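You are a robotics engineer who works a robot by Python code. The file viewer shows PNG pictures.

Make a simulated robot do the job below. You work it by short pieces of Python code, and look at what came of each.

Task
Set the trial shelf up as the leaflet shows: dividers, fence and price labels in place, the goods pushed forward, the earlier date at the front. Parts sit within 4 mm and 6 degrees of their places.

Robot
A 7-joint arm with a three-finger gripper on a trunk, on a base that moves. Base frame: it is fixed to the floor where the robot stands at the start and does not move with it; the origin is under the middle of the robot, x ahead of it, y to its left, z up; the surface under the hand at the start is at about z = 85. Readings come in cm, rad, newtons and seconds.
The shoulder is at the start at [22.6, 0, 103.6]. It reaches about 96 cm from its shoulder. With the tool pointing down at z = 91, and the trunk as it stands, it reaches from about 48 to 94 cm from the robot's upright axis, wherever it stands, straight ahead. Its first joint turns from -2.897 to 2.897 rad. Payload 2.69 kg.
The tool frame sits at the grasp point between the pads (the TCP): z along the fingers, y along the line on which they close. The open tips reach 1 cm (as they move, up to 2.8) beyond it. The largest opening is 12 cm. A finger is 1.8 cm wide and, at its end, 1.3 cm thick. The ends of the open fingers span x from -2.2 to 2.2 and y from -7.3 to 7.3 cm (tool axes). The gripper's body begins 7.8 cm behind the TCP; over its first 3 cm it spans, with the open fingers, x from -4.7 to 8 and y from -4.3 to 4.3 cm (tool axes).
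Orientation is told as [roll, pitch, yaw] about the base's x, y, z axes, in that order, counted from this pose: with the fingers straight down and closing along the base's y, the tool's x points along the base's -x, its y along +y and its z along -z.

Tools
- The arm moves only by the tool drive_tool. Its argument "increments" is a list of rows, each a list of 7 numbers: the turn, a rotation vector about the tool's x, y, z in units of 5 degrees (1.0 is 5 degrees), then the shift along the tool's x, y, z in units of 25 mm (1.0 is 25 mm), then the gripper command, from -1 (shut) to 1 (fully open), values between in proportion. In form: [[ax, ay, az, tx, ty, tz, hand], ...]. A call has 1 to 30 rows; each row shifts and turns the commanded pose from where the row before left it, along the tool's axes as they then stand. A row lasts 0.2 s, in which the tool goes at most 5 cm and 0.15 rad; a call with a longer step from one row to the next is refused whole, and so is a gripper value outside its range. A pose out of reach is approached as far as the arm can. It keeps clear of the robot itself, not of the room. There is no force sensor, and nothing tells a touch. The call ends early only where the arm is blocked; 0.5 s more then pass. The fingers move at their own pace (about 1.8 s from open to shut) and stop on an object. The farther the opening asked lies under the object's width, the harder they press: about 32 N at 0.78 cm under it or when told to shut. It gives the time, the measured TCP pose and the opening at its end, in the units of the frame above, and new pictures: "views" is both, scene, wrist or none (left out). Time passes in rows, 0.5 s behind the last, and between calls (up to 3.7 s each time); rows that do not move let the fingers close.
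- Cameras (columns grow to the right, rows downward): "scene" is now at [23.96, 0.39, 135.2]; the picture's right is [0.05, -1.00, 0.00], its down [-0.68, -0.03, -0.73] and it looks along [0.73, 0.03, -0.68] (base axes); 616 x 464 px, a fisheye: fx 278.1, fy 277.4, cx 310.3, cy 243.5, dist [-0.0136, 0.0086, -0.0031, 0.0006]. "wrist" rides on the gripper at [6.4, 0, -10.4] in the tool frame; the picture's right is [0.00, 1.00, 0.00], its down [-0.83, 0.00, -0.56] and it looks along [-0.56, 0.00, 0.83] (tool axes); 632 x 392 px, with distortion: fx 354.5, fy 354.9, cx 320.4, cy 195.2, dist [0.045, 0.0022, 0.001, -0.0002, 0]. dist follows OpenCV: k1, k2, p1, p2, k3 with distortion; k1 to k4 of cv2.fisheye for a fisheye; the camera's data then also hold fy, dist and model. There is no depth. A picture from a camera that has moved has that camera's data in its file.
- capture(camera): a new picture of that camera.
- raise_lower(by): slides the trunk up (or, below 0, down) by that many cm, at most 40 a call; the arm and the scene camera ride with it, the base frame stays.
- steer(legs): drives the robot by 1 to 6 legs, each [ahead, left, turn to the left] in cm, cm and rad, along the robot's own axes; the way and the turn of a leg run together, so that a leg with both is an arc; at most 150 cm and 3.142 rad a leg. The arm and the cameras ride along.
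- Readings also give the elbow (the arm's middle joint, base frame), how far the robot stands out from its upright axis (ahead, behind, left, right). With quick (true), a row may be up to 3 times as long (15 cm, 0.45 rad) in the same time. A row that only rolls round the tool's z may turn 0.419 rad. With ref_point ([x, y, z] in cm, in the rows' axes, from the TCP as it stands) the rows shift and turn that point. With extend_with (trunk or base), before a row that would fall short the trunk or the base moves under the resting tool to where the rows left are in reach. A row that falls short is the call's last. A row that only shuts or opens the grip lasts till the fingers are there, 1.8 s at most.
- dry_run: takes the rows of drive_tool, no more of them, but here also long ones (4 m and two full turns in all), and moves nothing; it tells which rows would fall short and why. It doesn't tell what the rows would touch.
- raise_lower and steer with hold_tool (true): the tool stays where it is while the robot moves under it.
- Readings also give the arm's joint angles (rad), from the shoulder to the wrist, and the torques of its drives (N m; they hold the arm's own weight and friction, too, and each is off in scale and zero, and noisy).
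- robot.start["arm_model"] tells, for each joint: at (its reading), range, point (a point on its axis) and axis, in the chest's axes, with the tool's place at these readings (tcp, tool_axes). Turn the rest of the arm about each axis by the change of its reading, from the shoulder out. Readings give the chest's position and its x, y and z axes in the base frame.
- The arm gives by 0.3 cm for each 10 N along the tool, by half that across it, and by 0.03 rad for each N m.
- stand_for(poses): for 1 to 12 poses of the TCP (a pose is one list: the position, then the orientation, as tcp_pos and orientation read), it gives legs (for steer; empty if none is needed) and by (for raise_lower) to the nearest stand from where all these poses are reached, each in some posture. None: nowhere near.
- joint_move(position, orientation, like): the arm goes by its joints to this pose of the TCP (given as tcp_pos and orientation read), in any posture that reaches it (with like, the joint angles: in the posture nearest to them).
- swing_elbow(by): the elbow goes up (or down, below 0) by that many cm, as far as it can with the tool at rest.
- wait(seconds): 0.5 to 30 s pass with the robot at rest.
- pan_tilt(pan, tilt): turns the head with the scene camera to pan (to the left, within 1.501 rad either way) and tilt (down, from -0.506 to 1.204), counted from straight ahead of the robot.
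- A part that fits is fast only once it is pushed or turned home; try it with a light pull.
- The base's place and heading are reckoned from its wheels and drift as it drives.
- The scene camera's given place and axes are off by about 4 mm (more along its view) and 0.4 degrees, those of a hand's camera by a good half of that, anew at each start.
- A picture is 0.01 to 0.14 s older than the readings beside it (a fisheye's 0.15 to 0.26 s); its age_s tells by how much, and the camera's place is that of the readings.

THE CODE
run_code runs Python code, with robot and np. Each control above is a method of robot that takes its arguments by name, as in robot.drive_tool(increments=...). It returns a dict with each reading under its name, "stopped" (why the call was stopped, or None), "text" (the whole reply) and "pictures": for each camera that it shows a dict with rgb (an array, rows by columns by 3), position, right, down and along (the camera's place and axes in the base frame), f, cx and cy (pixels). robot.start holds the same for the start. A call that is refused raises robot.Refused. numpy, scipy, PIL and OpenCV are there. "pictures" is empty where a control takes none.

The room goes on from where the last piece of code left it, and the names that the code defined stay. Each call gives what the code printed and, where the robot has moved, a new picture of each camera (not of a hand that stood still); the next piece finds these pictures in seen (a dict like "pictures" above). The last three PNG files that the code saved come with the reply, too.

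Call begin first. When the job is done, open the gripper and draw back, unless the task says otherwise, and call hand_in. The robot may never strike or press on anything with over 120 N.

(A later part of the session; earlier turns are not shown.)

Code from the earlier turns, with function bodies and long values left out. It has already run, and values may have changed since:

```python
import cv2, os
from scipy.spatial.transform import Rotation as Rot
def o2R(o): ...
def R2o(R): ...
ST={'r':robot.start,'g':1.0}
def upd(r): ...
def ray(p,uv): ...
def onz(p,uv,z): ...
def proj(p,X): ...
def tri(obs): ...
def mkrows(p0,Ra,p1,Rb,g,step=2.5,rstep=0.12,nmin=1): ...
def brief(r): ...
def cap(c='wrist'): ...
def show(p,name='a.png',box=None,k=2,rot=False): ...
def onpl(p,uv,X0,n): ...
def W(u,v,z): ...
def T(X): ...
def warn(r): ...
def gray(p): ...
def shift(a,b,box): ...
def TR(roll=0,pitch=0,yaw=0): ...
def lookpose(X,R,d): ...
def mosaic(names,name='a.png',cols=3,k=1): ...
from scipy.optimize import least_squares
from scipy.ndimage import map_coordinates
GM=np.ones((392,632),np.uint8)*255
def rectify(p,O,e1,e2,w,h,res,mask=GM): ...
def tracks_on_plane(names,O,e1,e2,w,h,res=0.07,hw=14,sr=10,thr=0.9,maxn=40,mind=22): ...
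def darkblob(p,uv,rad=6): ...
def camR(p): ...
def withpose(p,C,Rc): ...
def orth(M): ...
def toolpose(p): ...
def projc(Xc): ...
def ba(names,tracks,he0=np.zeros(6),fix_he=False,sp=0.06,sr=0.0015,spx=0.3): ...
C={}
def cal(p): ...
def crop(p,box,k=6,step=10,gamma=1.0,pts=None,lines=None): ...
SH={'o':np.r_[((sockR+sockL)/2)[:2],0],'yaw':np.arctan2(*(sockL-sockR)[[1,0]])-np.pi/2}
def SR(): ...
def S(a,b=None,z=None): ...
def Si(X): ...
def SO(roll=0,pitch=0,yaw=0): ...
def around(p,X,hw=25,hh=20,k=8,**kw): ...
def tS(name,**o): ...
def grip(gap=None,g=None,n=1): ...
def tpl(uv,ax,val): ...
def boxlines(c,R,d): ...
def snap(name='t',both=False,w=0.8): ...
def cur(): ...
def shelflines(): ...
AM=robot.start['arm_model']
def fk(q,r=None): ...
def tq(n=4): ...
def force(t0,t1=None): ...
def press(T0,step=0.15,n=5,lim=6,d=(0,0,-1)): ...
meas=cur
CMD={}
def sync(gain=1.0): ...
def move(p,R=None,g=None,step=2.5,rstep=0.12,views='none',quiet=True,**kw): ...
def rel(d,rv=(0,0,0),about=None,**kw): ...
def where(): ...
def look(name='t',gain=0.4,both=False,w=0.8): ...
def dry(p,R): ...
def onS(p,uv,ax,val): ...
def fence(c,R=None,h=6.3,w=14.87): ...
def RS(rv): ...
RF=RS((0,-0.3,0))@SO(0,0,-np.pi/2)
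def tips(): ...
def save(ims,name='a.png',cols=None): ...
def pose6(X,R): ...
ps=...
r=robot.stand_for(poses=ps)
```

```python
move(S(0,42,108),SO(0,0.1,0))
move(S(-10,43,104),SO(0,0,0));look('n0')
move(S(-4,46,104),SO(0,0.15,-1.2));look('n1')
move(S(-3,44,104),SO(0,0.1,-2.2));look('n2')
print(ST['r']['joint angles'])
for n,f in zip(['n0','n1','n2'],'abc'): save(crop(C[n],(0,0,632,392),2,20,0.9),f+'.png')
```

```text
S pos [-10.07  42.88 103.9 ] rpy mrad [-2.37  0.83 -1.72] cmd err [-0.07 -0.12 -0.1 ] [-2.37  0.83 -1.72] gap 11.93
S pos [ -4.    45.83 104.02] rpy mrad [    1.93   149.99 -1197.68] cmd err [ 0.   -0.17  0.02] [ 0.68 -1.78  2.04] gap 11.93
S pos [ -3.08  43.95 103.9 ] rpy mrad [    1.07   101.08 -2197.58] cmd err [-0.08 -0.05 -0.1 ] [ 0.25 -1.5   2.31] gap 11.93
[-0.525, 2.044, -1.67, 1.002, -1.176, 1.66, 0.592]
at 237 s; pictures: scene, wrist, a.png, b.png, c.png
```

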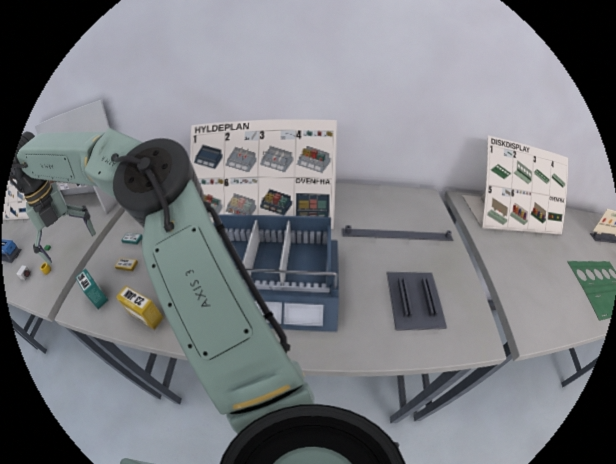

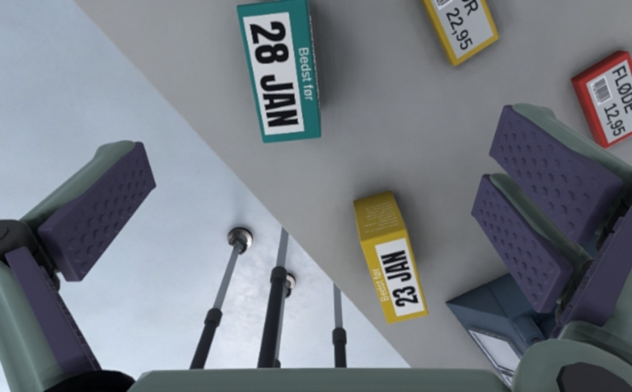

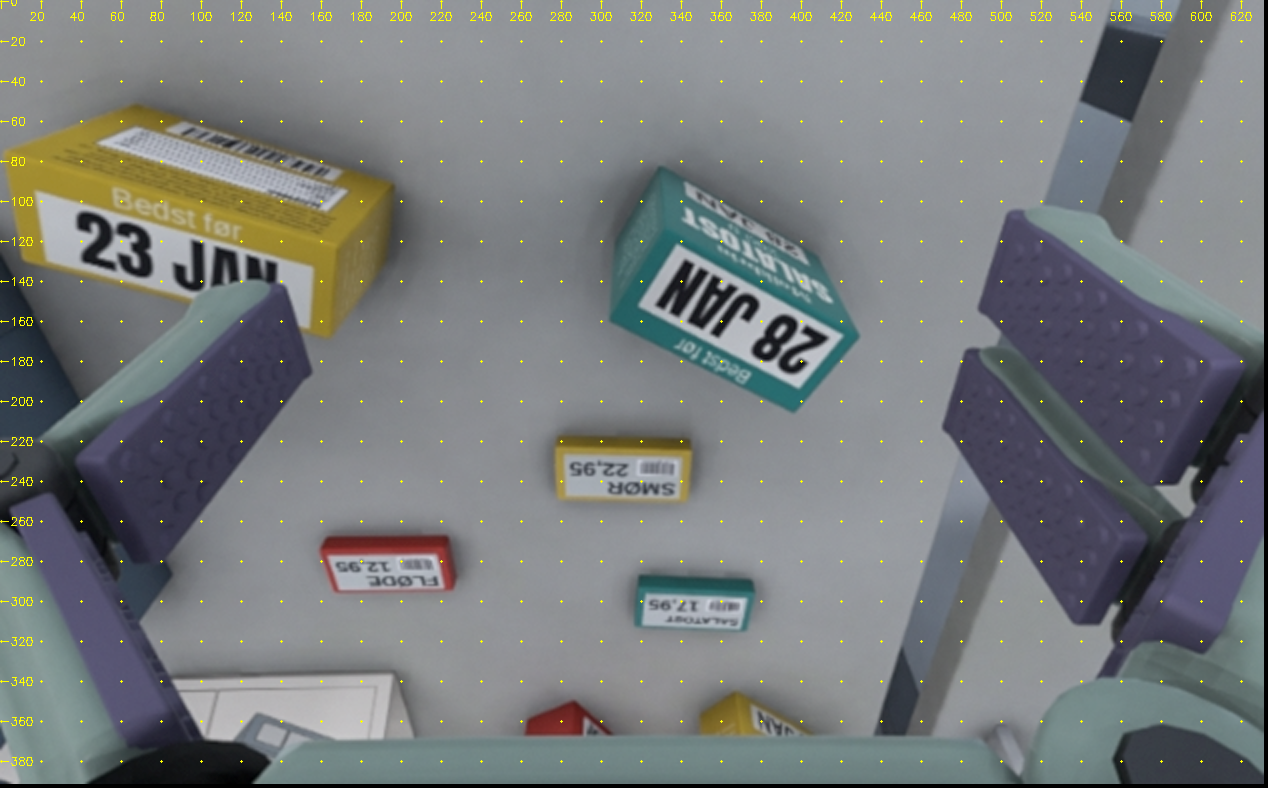

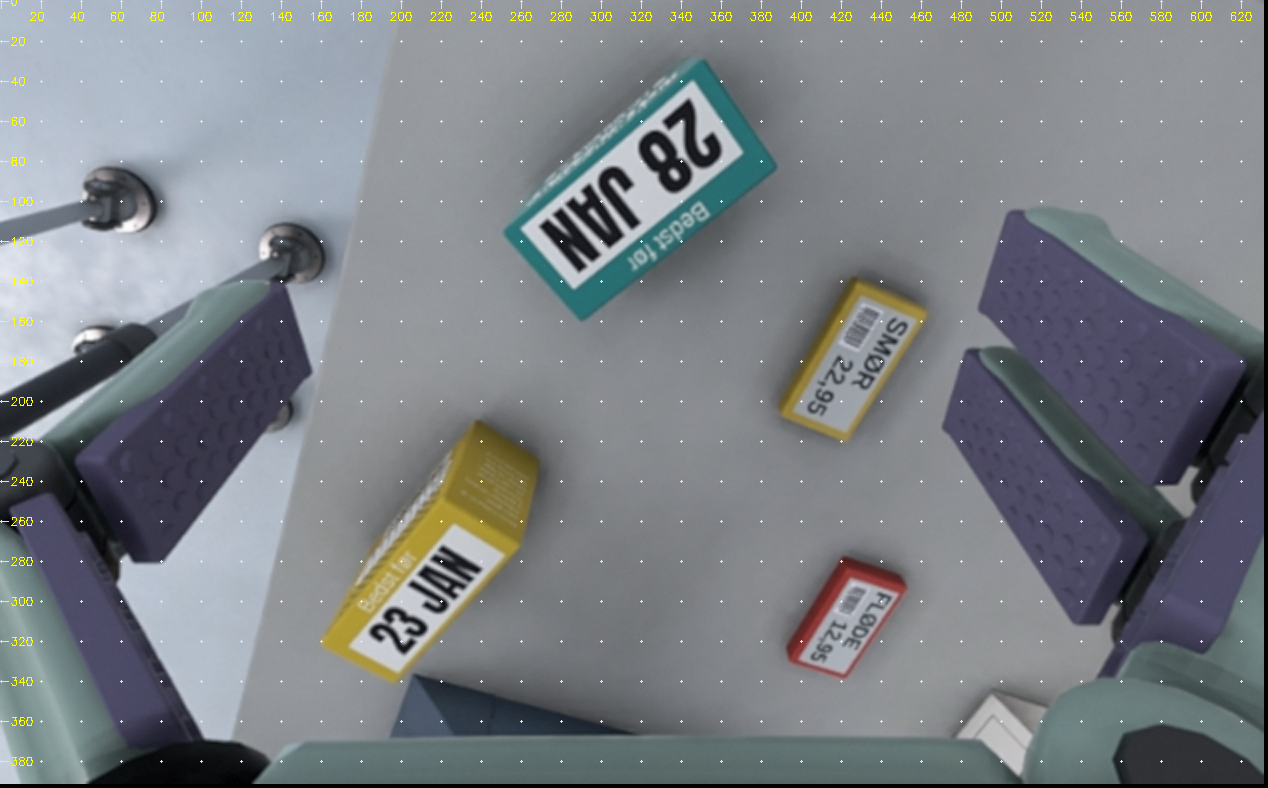

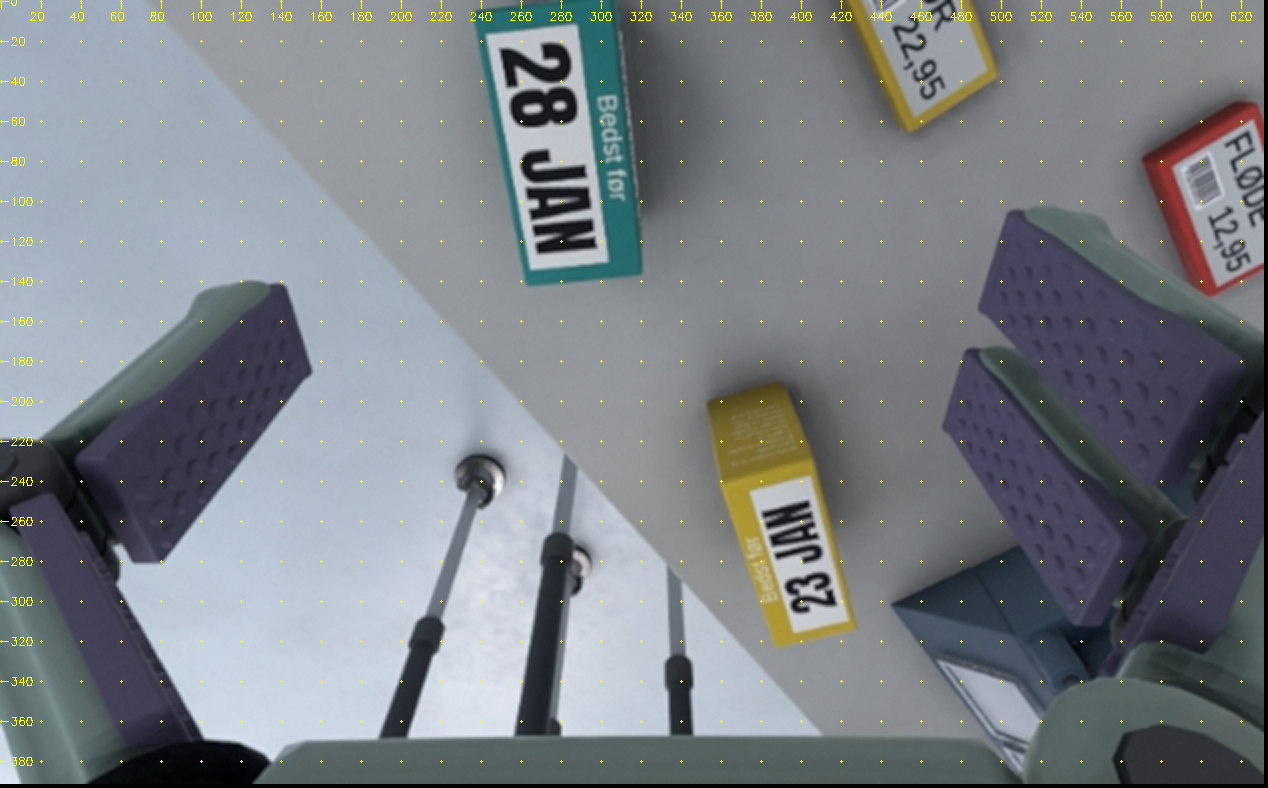

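```python
def projf(p,X):
    Xc=(np.array(X,float)-p['position'])@camR(p)
    return projc(Xc) if p['model']!='fisheye' else proj(p,X)
def lab(p):
    if 'lab' not in p: p['lab']=cv2.GaussianBlur(cv2.cvtColor(p['rgb'].astype(np.float32)/255,cv2.COLOR_RGB2Lab),(0,0),0.6)
    return p['lab']
def findedges(p,X,Xd,sr,wl=(1,1,1),mask=GM,minmag=3):
    u=projf(p,X);t=projf(p,X+Xd*0.05)-u;t/=np.linalg.norm(t,axis=1,keepdims=True)+1e-9;n=np.stack([-t[:,1],t[:,0]],1)
    s=np.arange(-sr-1,sr+1.01,0.25);Lb=lab(p);H,Wd=Lb.shape[:2]
    pr=0
    for k in (-1,0,1):
        q=u[:,None]+s[None,:,None]*n[:,None]+k*t[:,None]
        pr=pr+np.stack([map_coordinates(Lb[...,c],[q[...,1],q[...,0]],order=1,mode='nearest')*wl[c] for c in range(3)],-1)/3
    g=np.linalg.norm(pr[:,8:]-pr[:,:-8],axis=-1);sm=s[4:-4]
    gw=g*np.exp(-0.5*(sm/(1.2*sr))**2);j=gw.argmax(1);mag=g[np.arange(len(j)),j]
    # centroid of the gradient peak
    w=np.clip(g-0.6*mag[:,None],0,None)*(np.abs(sm[None]-sm[j][:,None])<=1.5);off=(w*sm).sum(1)/(w.sum(1)+1e-9)
    ok=(mag>minmag)&(j>0)&(j<len(sm)-1)&(u[:,0]>4)&(u[:,0]<Wd-5)&(u[:,1]>4)&(u[:,1]<H-5)&(((X-p['position'])@p['along'])>2)
    if mask is not None:
        ui=np.clip(u.round().astype(int),0,[Wd-1,H-1]);ok&=mask[ui[:,1],ui[:,0]]>0
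    return u+off[:,None]*n,n,ok
def edgefit(model,x0,views,free,sig=None,srs=(6,3,2),wl=(1,1,1),masks=None,posefree=True):
    # model(x,p,xvis)-> points, directions
    x=np.array(x0,float);free=list(free);nv=len(views);d=np.zeros((nv,6))
    def vp(i,dd):
        p=views[i];lab(p);return withpose(p,p['position']+dd[:3],Rot.from_rotvec(dd[3:]).as_matrix()@camR(p))
    for sr in srs:
        xv=x.copy();ob=[]
        for i in range(nv):
            X,Xd=model(x,views[i],xv);ob.append(findedges(vp(i,d[i]),X,Xd,sr,wl,GM if masks is None else masks[i]))
        def res(y,raw=False):
            xx=x.copy();xx[free]=y[:len(free)];dd=y[len(free):].reshape(nv,6);out=[]
            for i in range(nv):
                X,_=model(xx,views[i],xv);q,n,ok=ob[i];out.append((((projf(vp(i,dd[i]),X)-q)*n).sum(1))[ok])
            e=np.concatenate(out)
            if raw: return out
            e=np.sign(e)*np.sqrt(np.log1p((e/0.6)**2))*0.6/0.8
            pr=(dd/np.r_[[0.05]*3,[0.0012]*3]*(1 if posefree else 1000)).ravel()
            return np.r_[e,pr,(y[:len(free)]-np.array(x0)[free])/(np.array(sig)[free] if sig is not None else 50)]
        s=least_squares(res,np.r_[x[free],d.ravel()],x_scale=np.r_[[0.05]*len(free),np.tile([.05]*3+[.001]*3,nv)],max_nfev=25)
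        x[free]=s.x[:len(free)];d=s.x[len(free):].reshape(nv,6)
    out=res(s.x,True);print('fit',np.round(x,3).tolist(),'n',[len(o) for o in out],'med',[round(float(np.median(np.abs(o))),2) if len(o) else None for o in out])
    return x,d
def boxpose(x): return S(x[0],x[1],x[6]+x[5]/2),SR()@Rot.from_euler('z',x[2]).as_matrix(),np.array([x[3],x[4],x[5]])
# x = a,b,yaw(0: front toward -a),depth,width,height,z bottom
def boxmodel(x,p,xv,bottom=True):
    c,R,D=boxpose(x);cv_,Rv,Dv=boxpose(xv);cl=Rv.T@(p['position']-cv_);Ps=[];Ds=[]
    vis=lambda ax,s:s*cl[ax]>Dv[ax]/2
    for ax in range(3):
        o=[k for k in range(3) if k!=ax]
        for s0 in (-1,1):
            for s1 in (-1,1):
                v0,v1=vis(o[0],s0),vis(o[1],s1)
                if v0==v1: continue
                if not bottom and ax!=2 and s1==-1: continue
                for t in np.linspace(-0.42,0.42,max(4,int(Dv[ax]*2))):
                    q=np.zeros(3);q[ax]=t*D[ax];q[o[0]]=s0*D[o[0]]/2;q[o[1]]=s1*D[o[1]]/2
                    Ps.append(c+R@q);Ds.append(R[:,ax])
    return np.array(Ps),np.array(Ds)
def boxinit(p,fl,fr,h,dp,zb=84.9):
    # top front-left and front-right corners (as seen by a customer)
    A=onS(p,fl,2,zb+h);Bq=onS(p,fr,2,zb+h);w=np.linalg.norm(A-Bq);l=(A-Bq)/w;back=np.array([l[1],-l[0],0]);c=(A+Bq)/2+back*dp/2
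    return np.array([c[0],c[1],np.arctan2(back[1],back[0]),dp,w,h,zb])
def showbox(x,ns,name='a.png',hw=70,k=4):
    c,R,D=boxpose(x);save([around(C[n],c,hw,hw,k=k,step=20,gamma=0.85,lines=boxlines(c,R,D)) for n in ns],name,min(len(ns),3))
print(tS('teal corner',n0=(429,167),n1=(352,28)),tS('yel corner',n0=(165,168),n1=(260,271),m0=(287.5,112)))
BX={}
x=boxinit(C['n0'],(429,167),(338,108),6.5,3.6)
BX['t28'],_=edgefit(boxmodel,x,[C[n] for n in ('n0','n1','n2','m0')],range(7),srs=(10,6,3,2),wl=(0.3,1,1))
x=boxinit(C['m0'],(159,70),(287.5,112),6.3,3.5)
BX['y23'],_=edgefit(boxmodel,x,[C[n] for n in ('n0','n1','n2','m0')],range(7),srs=(10,6,3,2),wl=(0.3,1,1))
showbox(BX['t28'],('n0','n1','n2'),hw=80,k=3);showbox(BX['y23'],('n0','n1','m0'),'b.png',hw=100,k=3)
```

```text
teal corner [-3.76 50.87 91.81] [[-0.3, 0.1], [-0.1, -0.4]]
yel corner [-3.53 31.8  91.65] [[-0.1, 0.0], [-0.5, -0.3], [-0.0, 0.7]]
[-3.76 50.87 91.81] [-3.53 31.8  91.65]
fit [-4.118, 46.346, -0.512, 3.863, 8.204, 4.827, 85.347] n [57, 52, 46, 51] med [0.45, 0.26, 0.22, 0.41]
fit [-6.696, 27.674, 2.829, 3.505, 9.888, 5.551, 85.566] n [57, 66, 70, 74] med [0.17, 0.39, 0.25, 0.41]
at 237 s; pictures: a.png, b.png
```

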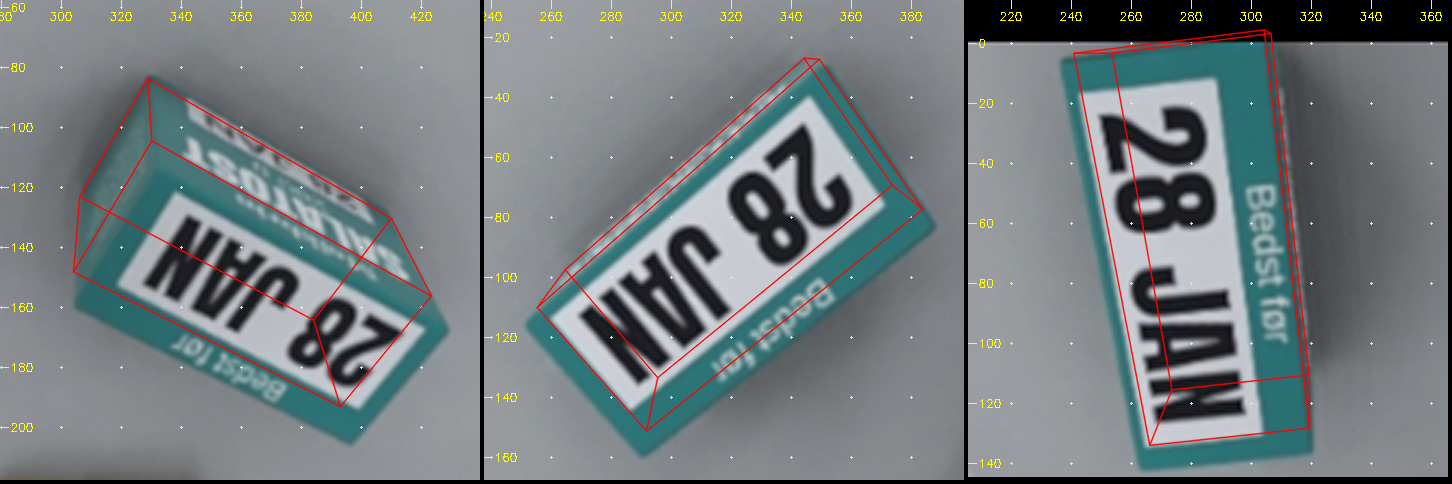

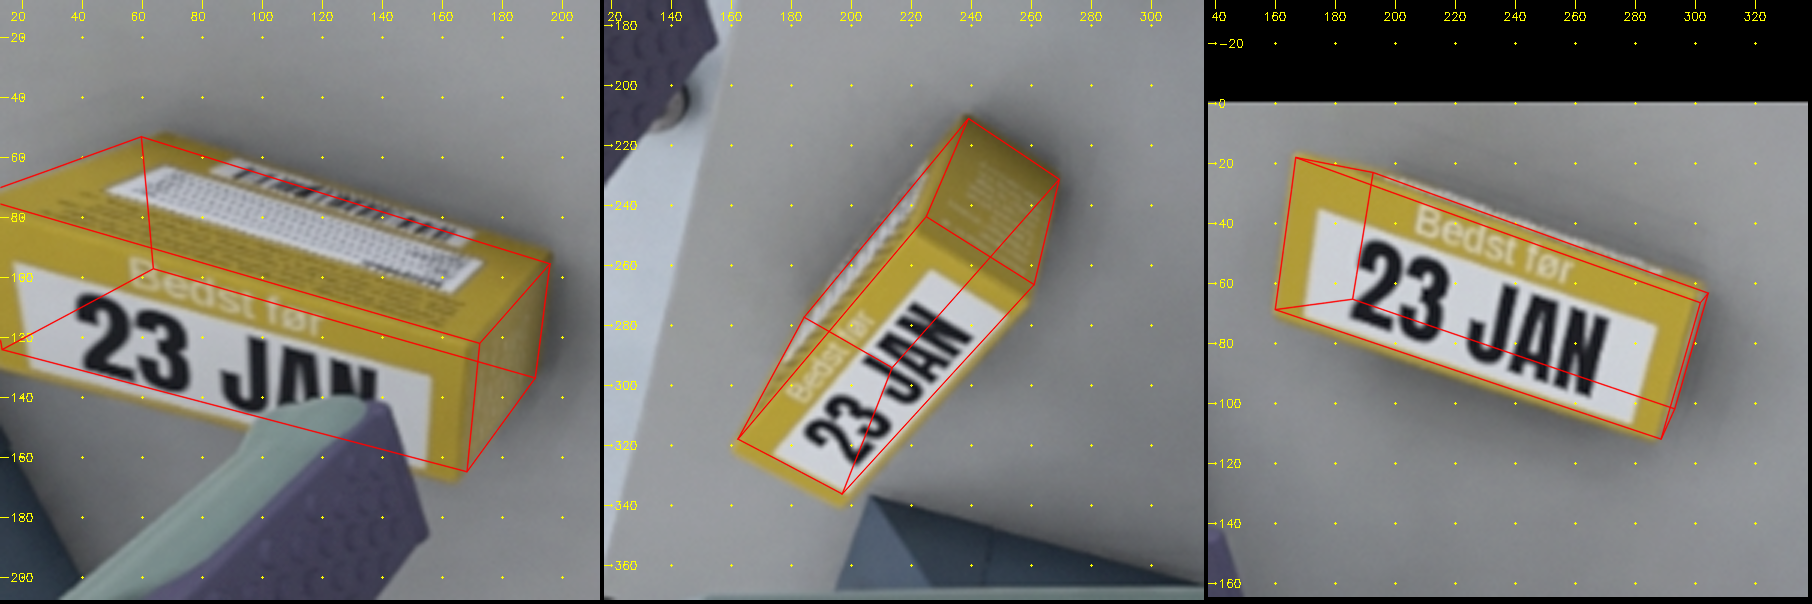

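```python
HUE={'y':np.array([0,-0.05,1.0]),'r':np.array([0,0.85,0.5]),'t':np.array([0,-1.0,-0.1])}
_findedges=findedges
FE={'hue':None,'c':None}
def findedges(p,X,Xd,sr,wl=(1,1,1),mask=GM,minmag=3):
    if FE['hue'] is None: return _findedges(p,X,Xd,sr,wl,mask,minmag)
    u=projf(p,X);t=projf(p,X+Xd*0.05)-u;t/=np.linalg.norm(t,axis=1,keepdims=True)+1e-9;n=np.stack([-t[:,1],t[:,0]],1)
    n*=np.sign(((u-u.mean(0))*n).sum(1))[:,None]
    s=np.arange(-sr-3,sr+3.01,0.25);Hh=lab(p)@HUE[FE['hue']];H,Wd=Hh.shape
    q=u[:,None]+s[None,:,None]*n[:,None]
    pr=map_coordinates(Hh,[q[...,1],q[...,0]],order=1,mode='nearest')
    off=np.zeros(len(u));ok=np.zeros(len(u),bool)
    for i in range(len(u)):
        bg=pr[i,-4:].mean();hit=np.where(pr[i]>bg+7)[0]
        if len(hit)==0 or abs(bg)>10: continue
        j=hit[-1];top=pr[i,max(0,j-10):j+1].max();th=(top+bg)/2
        k=np.where(pr[i]>th)[0][-1]
        if k>=len(s)-6 or k<4: continue
        off[i]=s[k]+0.25*(pr[i,k]-th)/(pr[i,k]-pr[i,k+1]);ok[i]=True
    ok&=(u[:,0]>4)&(u[:,0]<Wd-5)&(u[:,1]>4)&(u[:,1]<H-5)
    if mask is not None:
        for o in (0,sr+2):
            ui=np.clip((u+o*n).round().astype(int),0,[Wd-1,H-1]);ok&=mask[ui[:,1],ui[:,0]]>0
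    return u+off[:,None]*n,n,ok
def fitbox(hue,x,ns,free=range(7),srs=(10,5,3),**kw):
    FE['hue']=hue
    try: return edgefit(boxmodel,x,[C[n] for n in ns],free,srs=srs,**kw)[0]
    finally: FE['hue']=None
x=boxinit(C['n0'],(429,167),(338,108),6.8,3.6)
BX['t28']=fitbox('t',x,('n0','n1','n2','m0'))
x=boxinit(C['m0'],(159,70),(287.5,112),6.7,3.5)
BX['y23']=fitbox('y',x,('n0','n1','n2','m0'))
showbox(BX['t28'],('n0','n1','n2'),hw=80,k=3);showbox(BX['y23'],('n0','n1','m0'),'b.png',hw=100,k=3)
```

```text
fit [-4.144, 46.326, -0.517, 3.885, 8.119, 7.118, 85.035] n [61, 74, 54, 59] med [0.16, 0.25, 0.24, 0.28]
fit [-6.684, 27.713, 2.835, 3.809, 9.606, 6.778, 84.978] n [65, 67, 78, 78] med [0.24, 0.12, 0.13, 0.14]
at 237 s; pictures: a.png, b.png
```

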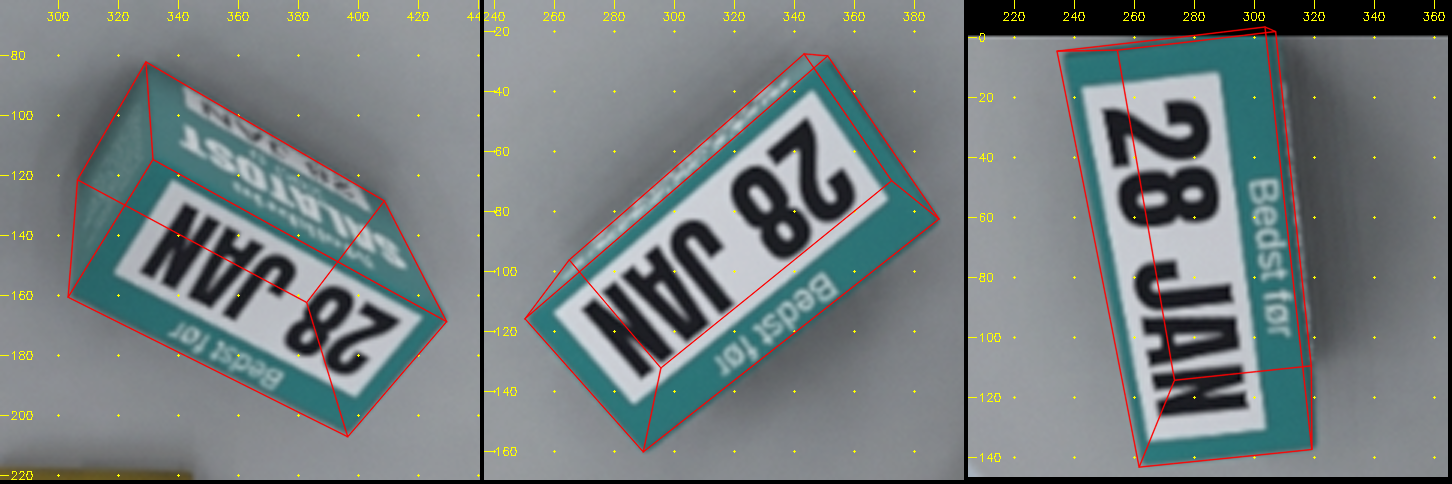

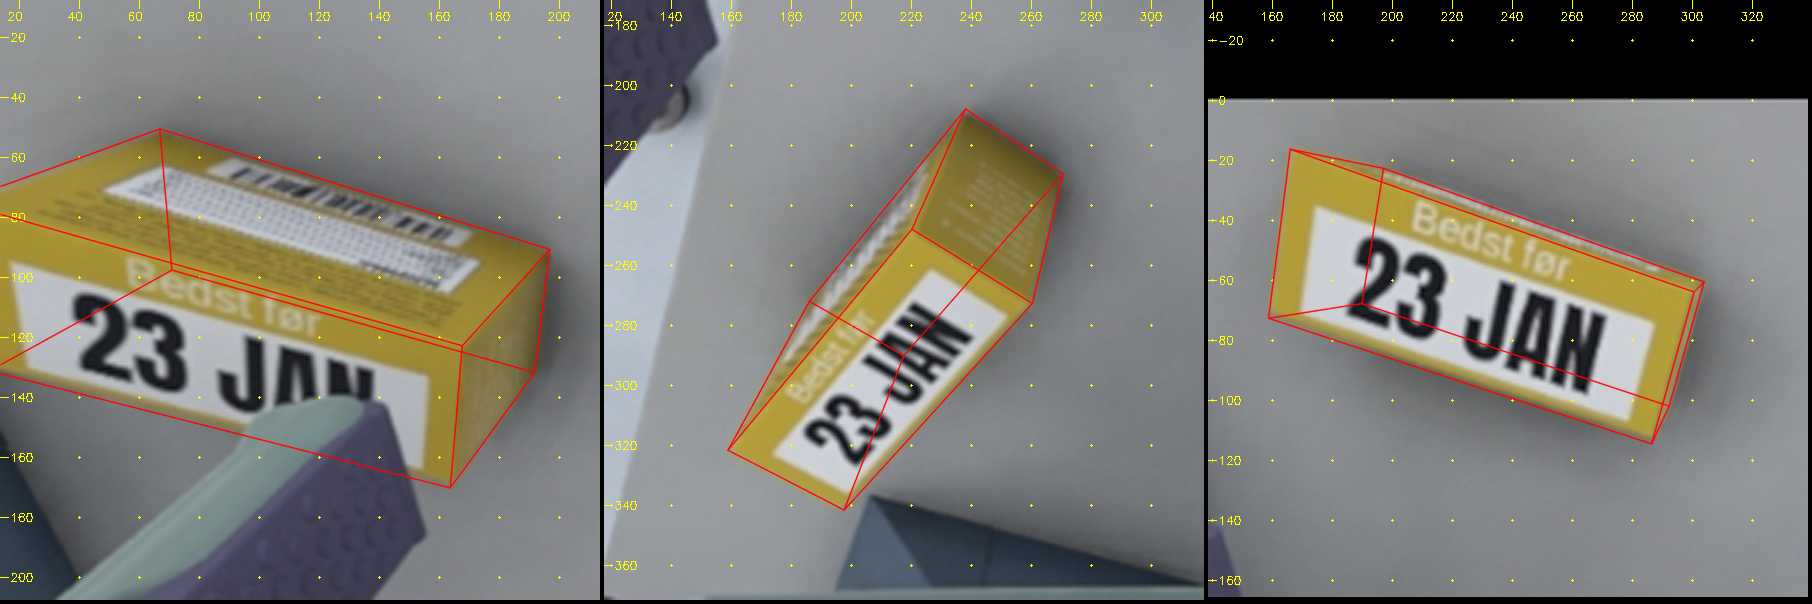

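```python
move(S(-4,40,112),SO(0,0,-1.2))
move(S(-2,-20,112),SO(0,0,-1.2));look()
r=upd(robot.pan_tilt(pan=0.8,tilt=1.15));sp=r['pictures']['scene'];C['sp']=sp
save(crop(sp,(0,0,616,464),2,20,0.9))
for uv in [(180,403),(170,395),(391,421)]: print(onS(C['j0_s'],uv,2,0))
print(onS(C['j0_s'],(300,370),2,85),onS(C['j0_s'],(80,330),2,85),onS(C['n1'],(160,185),2,85))
```

```text
S pos [ -2.01 -20.21 111.93] rpy mrad [    5.46     0.86 -1198.8 ] cmd err [-0.01 -0.21 -0.07] [ 2.78 -4.77  1.2 ] gap 11.93
[-9.52 54.9   0.  ]
[-6.5  61.68  0.  ]
[-10.13 -48.79   0.  ]
[-14.49  -8.92  85.  ] [-14.4   47.34  85.  ] [-14.31  32.58  85.  ]
at 247 s; pictures: scene, wrist, a.png
```

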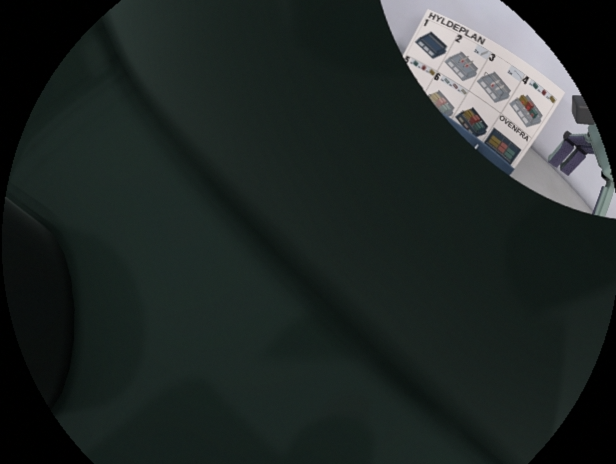

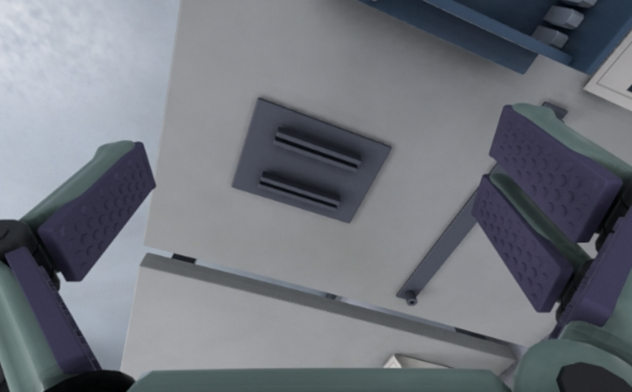

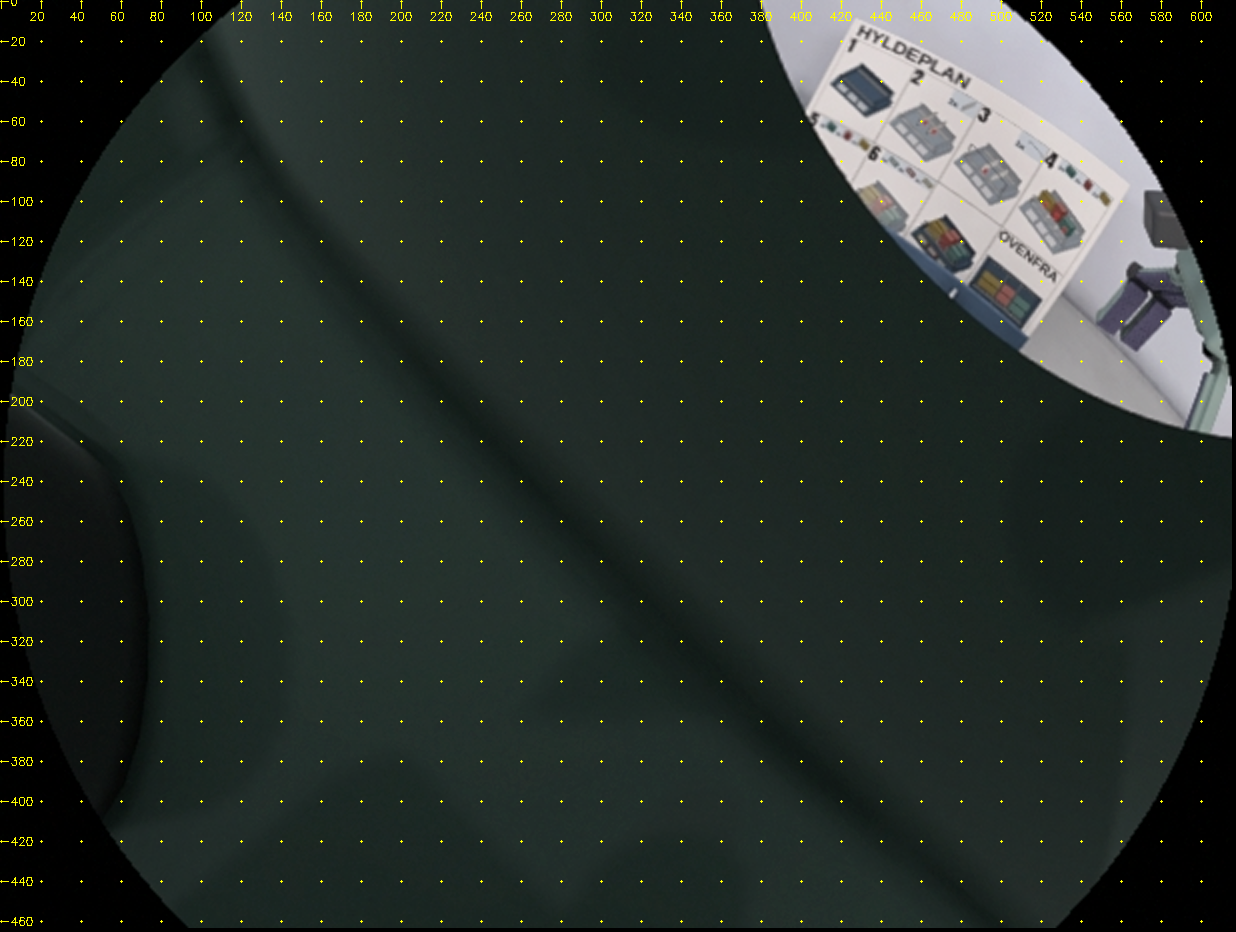

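```python
r=upd(robot.pan_tilt(pan=0.3,tilt=0.8));C['sp']=r['pictures']['scene']
print(tS('foot',n1=(146,125),n2=(240,239)))
for n,uv in [('n1',(59,99)),('n1',(146,125)),('n1',(48,175)),('n1',(135,205)),('n2',(240,239)),('n2',(285,283))]: print(n,uv,onS(C[n],uv,2,0))
tS('collar',n1=(70,172),n2=(213,318))
save([crop(C['n1'],(0,60,200,260),4,20),crop(C['n2'],(160,190,400,392),4,20)])
```

```text
foot [-14.    39.72  92.16] [[-4.4, 12.8], [-6.4, -9.8]]
[-14.    39.72  92.16]
n1 (59, 99) [-72.34   0.77   0.  ]
n1 (146, 125) [-46.7    2.43   0.  ]
n1 (48, 175) [-73.73 -27.03  -0.  ]
n1 (135, 205) [-45.26 -28.2   -0.  ]
n2 (240, 239) [-72.17   0.41   0.  ]
n2 (285, 283) [-71.86 -27.58   0.  ]
collar [-14.31  39.32  99.45] [[-6.9, 14.5], [-5.5, -11.7]]
at 248 s; pictures: scene, wrist, a.png
```

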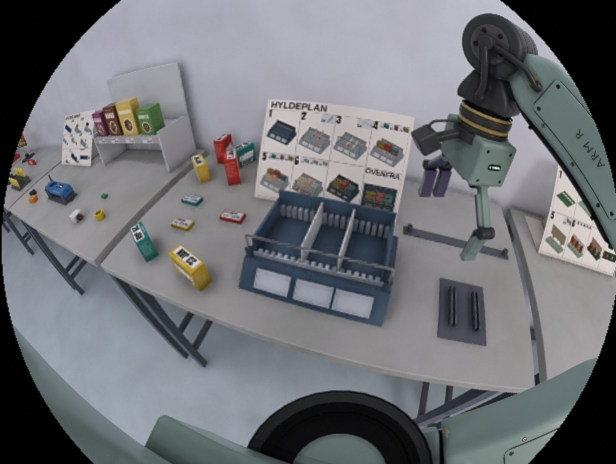

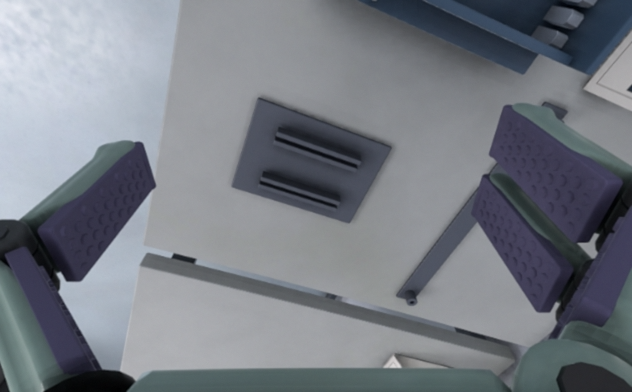

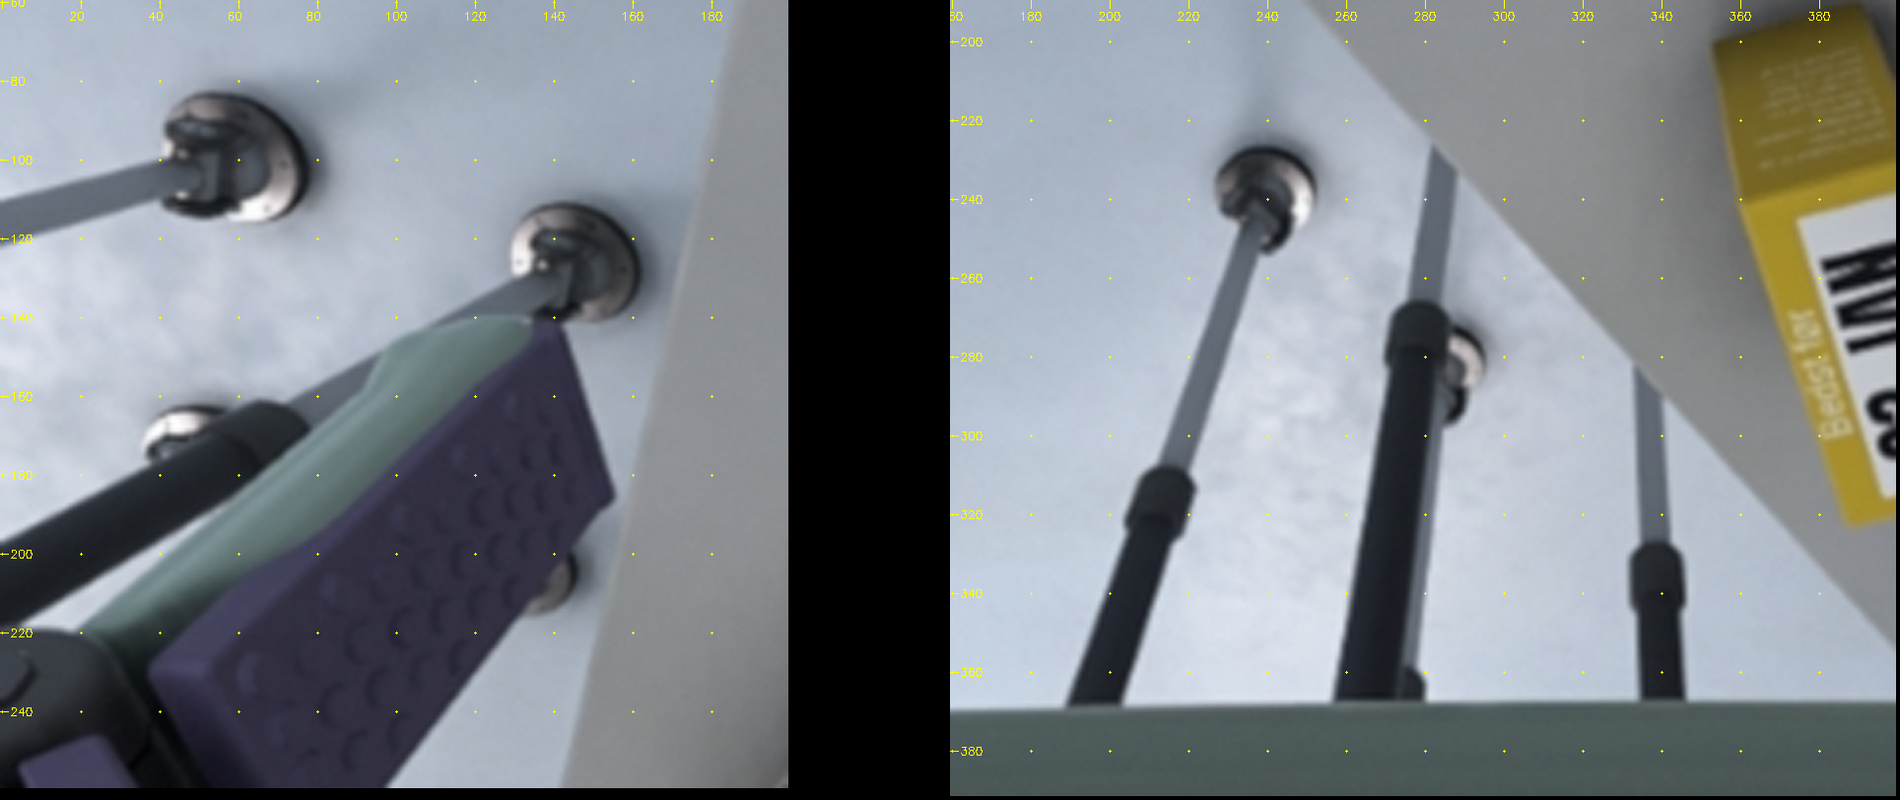

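```python
def robS():
    x,y,h=ST['r']['robot x, y, heading'];return Si([x,y,0])[:2],h-SH['yaw']
print(robS())
r=upd(robot.steer(legs=[[0,50,0],[12,0,0]]));warn(r);print(robS(),r['stands out'])
upd(robot.pan_tilt(pan=0.0,tilt=0.754))
snap('t');sync();where()
move(S(1,0,109),SO(0,0.1,-0.3));look('p0')
move(S(1,4,108),SO(0,0.1,-1.2));look('p1');print(ST['r']['joint angles'])
save(crop(C['p0'],(0,0,632,392),2,20,0.8,lines=shelflines()),'a.png');save(crop(C['p1'],(0,0,632,392),2,20,0.8,lines=shelflines()),'b.png')
```

```text
(array([-57.63, -12.07]), np.float64(-0.0007312169764610854))
(array([-45.6 ,  37.16]), np.float64(-0.0007312169764610854)) [63.7, 30.6, 30.6, 38.3]
S pos [  9.93  29.15 111.95] rpy mrad [    1.46    -0.45 -1201.34] cmd err [0. 0. 0.] [0. 0. 0.] gap 11.93
!! None ["out of reach, approached as far as the arm can: row 11 (row 11: the arm would meet the robot's body; short by 1.1 cm and 0.035 rad)"]
now at [  2.7    5.56 109.69] [1.841, 1.943, -1.082, 1.756, -1.037, 2.012, -2.557]
Traceback (most recent call last):
  File "code56", line 8, in <module>
    move(S(1,0,109),SO(0,0.1,-0.3));look('p0')
    ~~~~^^^^^^^^^^^^^^^^^^^^^^^^^^^
  File "code35", line 25, in move
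    upd(robot.wait(seconds=0.5));sync();print('now at',Si(CMD['p']),r['joint angles']);raise RuntimeError('move fell short')
                                                                                       ^^^^^^^^^^^^^^^^^^^^^^^^^^^^^^^^^^^^^
RuntimeError: move fell short
at 259 s; pictures: scene, wrist
```

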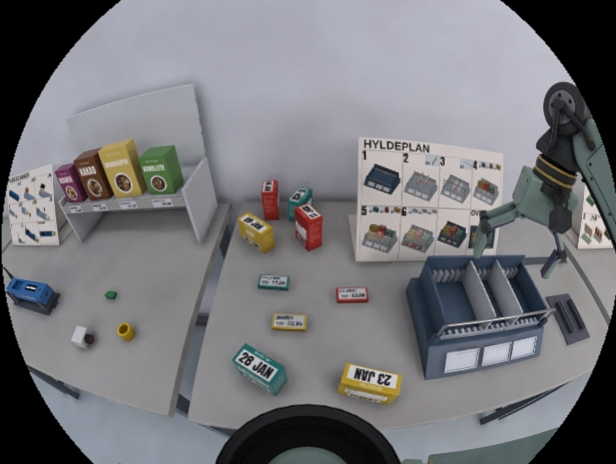

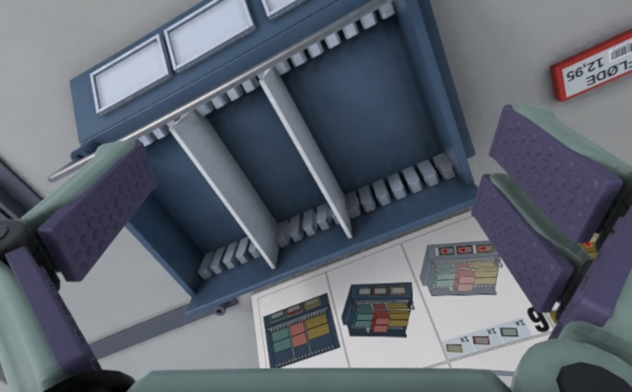

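```python
look('p0')
move(S(3,9,109),SO(0,0.1,-1.3));look('p1')
save(crop(C['p0'],(0,0,632,392),2,20,0.8,lines=shelflines()),'a.png');save(crop(C['p1'],(0,0,632,392),2,20,0.8,lines=shelflines()),'b.png')
RNG=np.array(AM['range'])
def fkR(q,r=None):
    r=r or ST['r'];Rm=np.eye(3)
    for i in range(7): Rm=Rm@Rot.from_rotvec(np.array(AM['axis'][i])/np.linalg.norm(AM['axis'][i])*(q[i]-AM['at'][i])).as_matrix()
    return np.array(r['chest axes']).T@Rm@np.array(AM['tool_axes']).T
def ik(X,R,q0,w=0.05):
    q0=np.clip(np.array(q0,float),RNG[:,0]+0.01,RNG[:,1]-0.01)
    f=lambda q:np.r_[fk(q)[0]-X,20*Rot.from_matrix(fkR(q)@R.T).as_rotvec(),w*(q-q0)]
    s=least_squares(f,q0,bounds=(RNG[:,0],RNG[:,1]));return s.x,np.linalg.norm(s.fun[:6]),Si(fk(s.x)[1][3])
print(ik(*meas(),ST['r']['joint angles']),ST['r']['joint angles'])
qL=[-0.6,2.0,1.3,1.4,1.1,1.8,-1.5]
for X,yw in [((10,35,118),-2.6),((4,-9,96),-1.57),((4,8,96),-1.57),((0,8,93),-1.57),((4,-0.75,100),-3.14),((45,49,95),-1.88),((45,41,93),-3.67),((32,51,93),-3.67)]:
    print(X,yw,ik(S(*X),SO(0,0,yw),qL))
```

```text
S pos [  2.73   5.54 109.64] rpy mrad [  -3.2    79.05 -469.26] cmd err [ 0.03 -0.02 -0.05] [ 0.3   1.03 -0.51] gap 11.93
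S pos [  3.03   8.91 109.02] rpy mrad [   -6.07    98.29 -1301.82] cmd err [ 0.03 -0.09  0.02] [-3.26  5.37 -1.22] gap 11.93
(array([ 1.86,  1.93, -1.06,  1.83, -0.96,  1.95, -1.65]), np.float64(4.3058158890644556e-07), array([-29.34,   4.61, 118.06])) [1.861, 1.93, -1.056, 1.829, -0.953, 1.95, -1.646]
(10, 35, 118) -2.6 (array([-1.08,  2.11,  0.86,  1.81,  0.81,  2.01, -1.65]), np.float64(0.00010404698241528809), array([ -6.32,  62.17, 124.11]))
(4, -9, 96) -1.57 (array([ 0.27,  2.16,  1.86,  1.45,  0.83,  1.43, -3.  ]), np.float64(3.8438813763567854), array([  5.58,  25.72, 123.08]))
(4, 8, 96) -1.57 (array([-0.39,  2.16,  1.5 ,  2.01,  0.88,  1.35, -3.  ]), np.float64(4.012299951750376), array([  6.06,  45.12, 124.11]))
(0, 8, 93) -1.57 (array([-0.39,  2.16,  1.54,  2.11,  0.86,  1.24, -3.  ]), np.float64(5.460729858601372), array([  6.16,  45.1 , 123.99]))
(4, -0.75, 100) -3.14 (array([-0.04,  2.02,  1.4 ,  1.79,  1.09,  1.63, -1.81]), np.float64(8.26878887903866e-05), array([  9.49,  34.82, 119.96]))
(45, 49, 95) -1.88 (array([-0.52,  1.81,  1.62,  0.66,  1.39,  1.73, -1.42]), np.float64(0.0003869772442061664), array([  9.47,  51.28, 112.16]))
(45, 41, 93) -3.67 (array([-0.47,  1.77,  1.57,  0.8 ,  1.42,  1.71,  0.18]), np.float64(0.0005710691545661318), array([ 10.35,  49.79, 111.01]))
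(32, 51, 93) -3.67 (array([-1.01,  1.76,  1.44,  1.48,  1.4 ,  1.71,  0.03]), np.float64(0.00022723992918541466), array([ -0.83,  65.06, 110.83]))
at 263 s; pictures: scene, wrist, a.png, b.png
```

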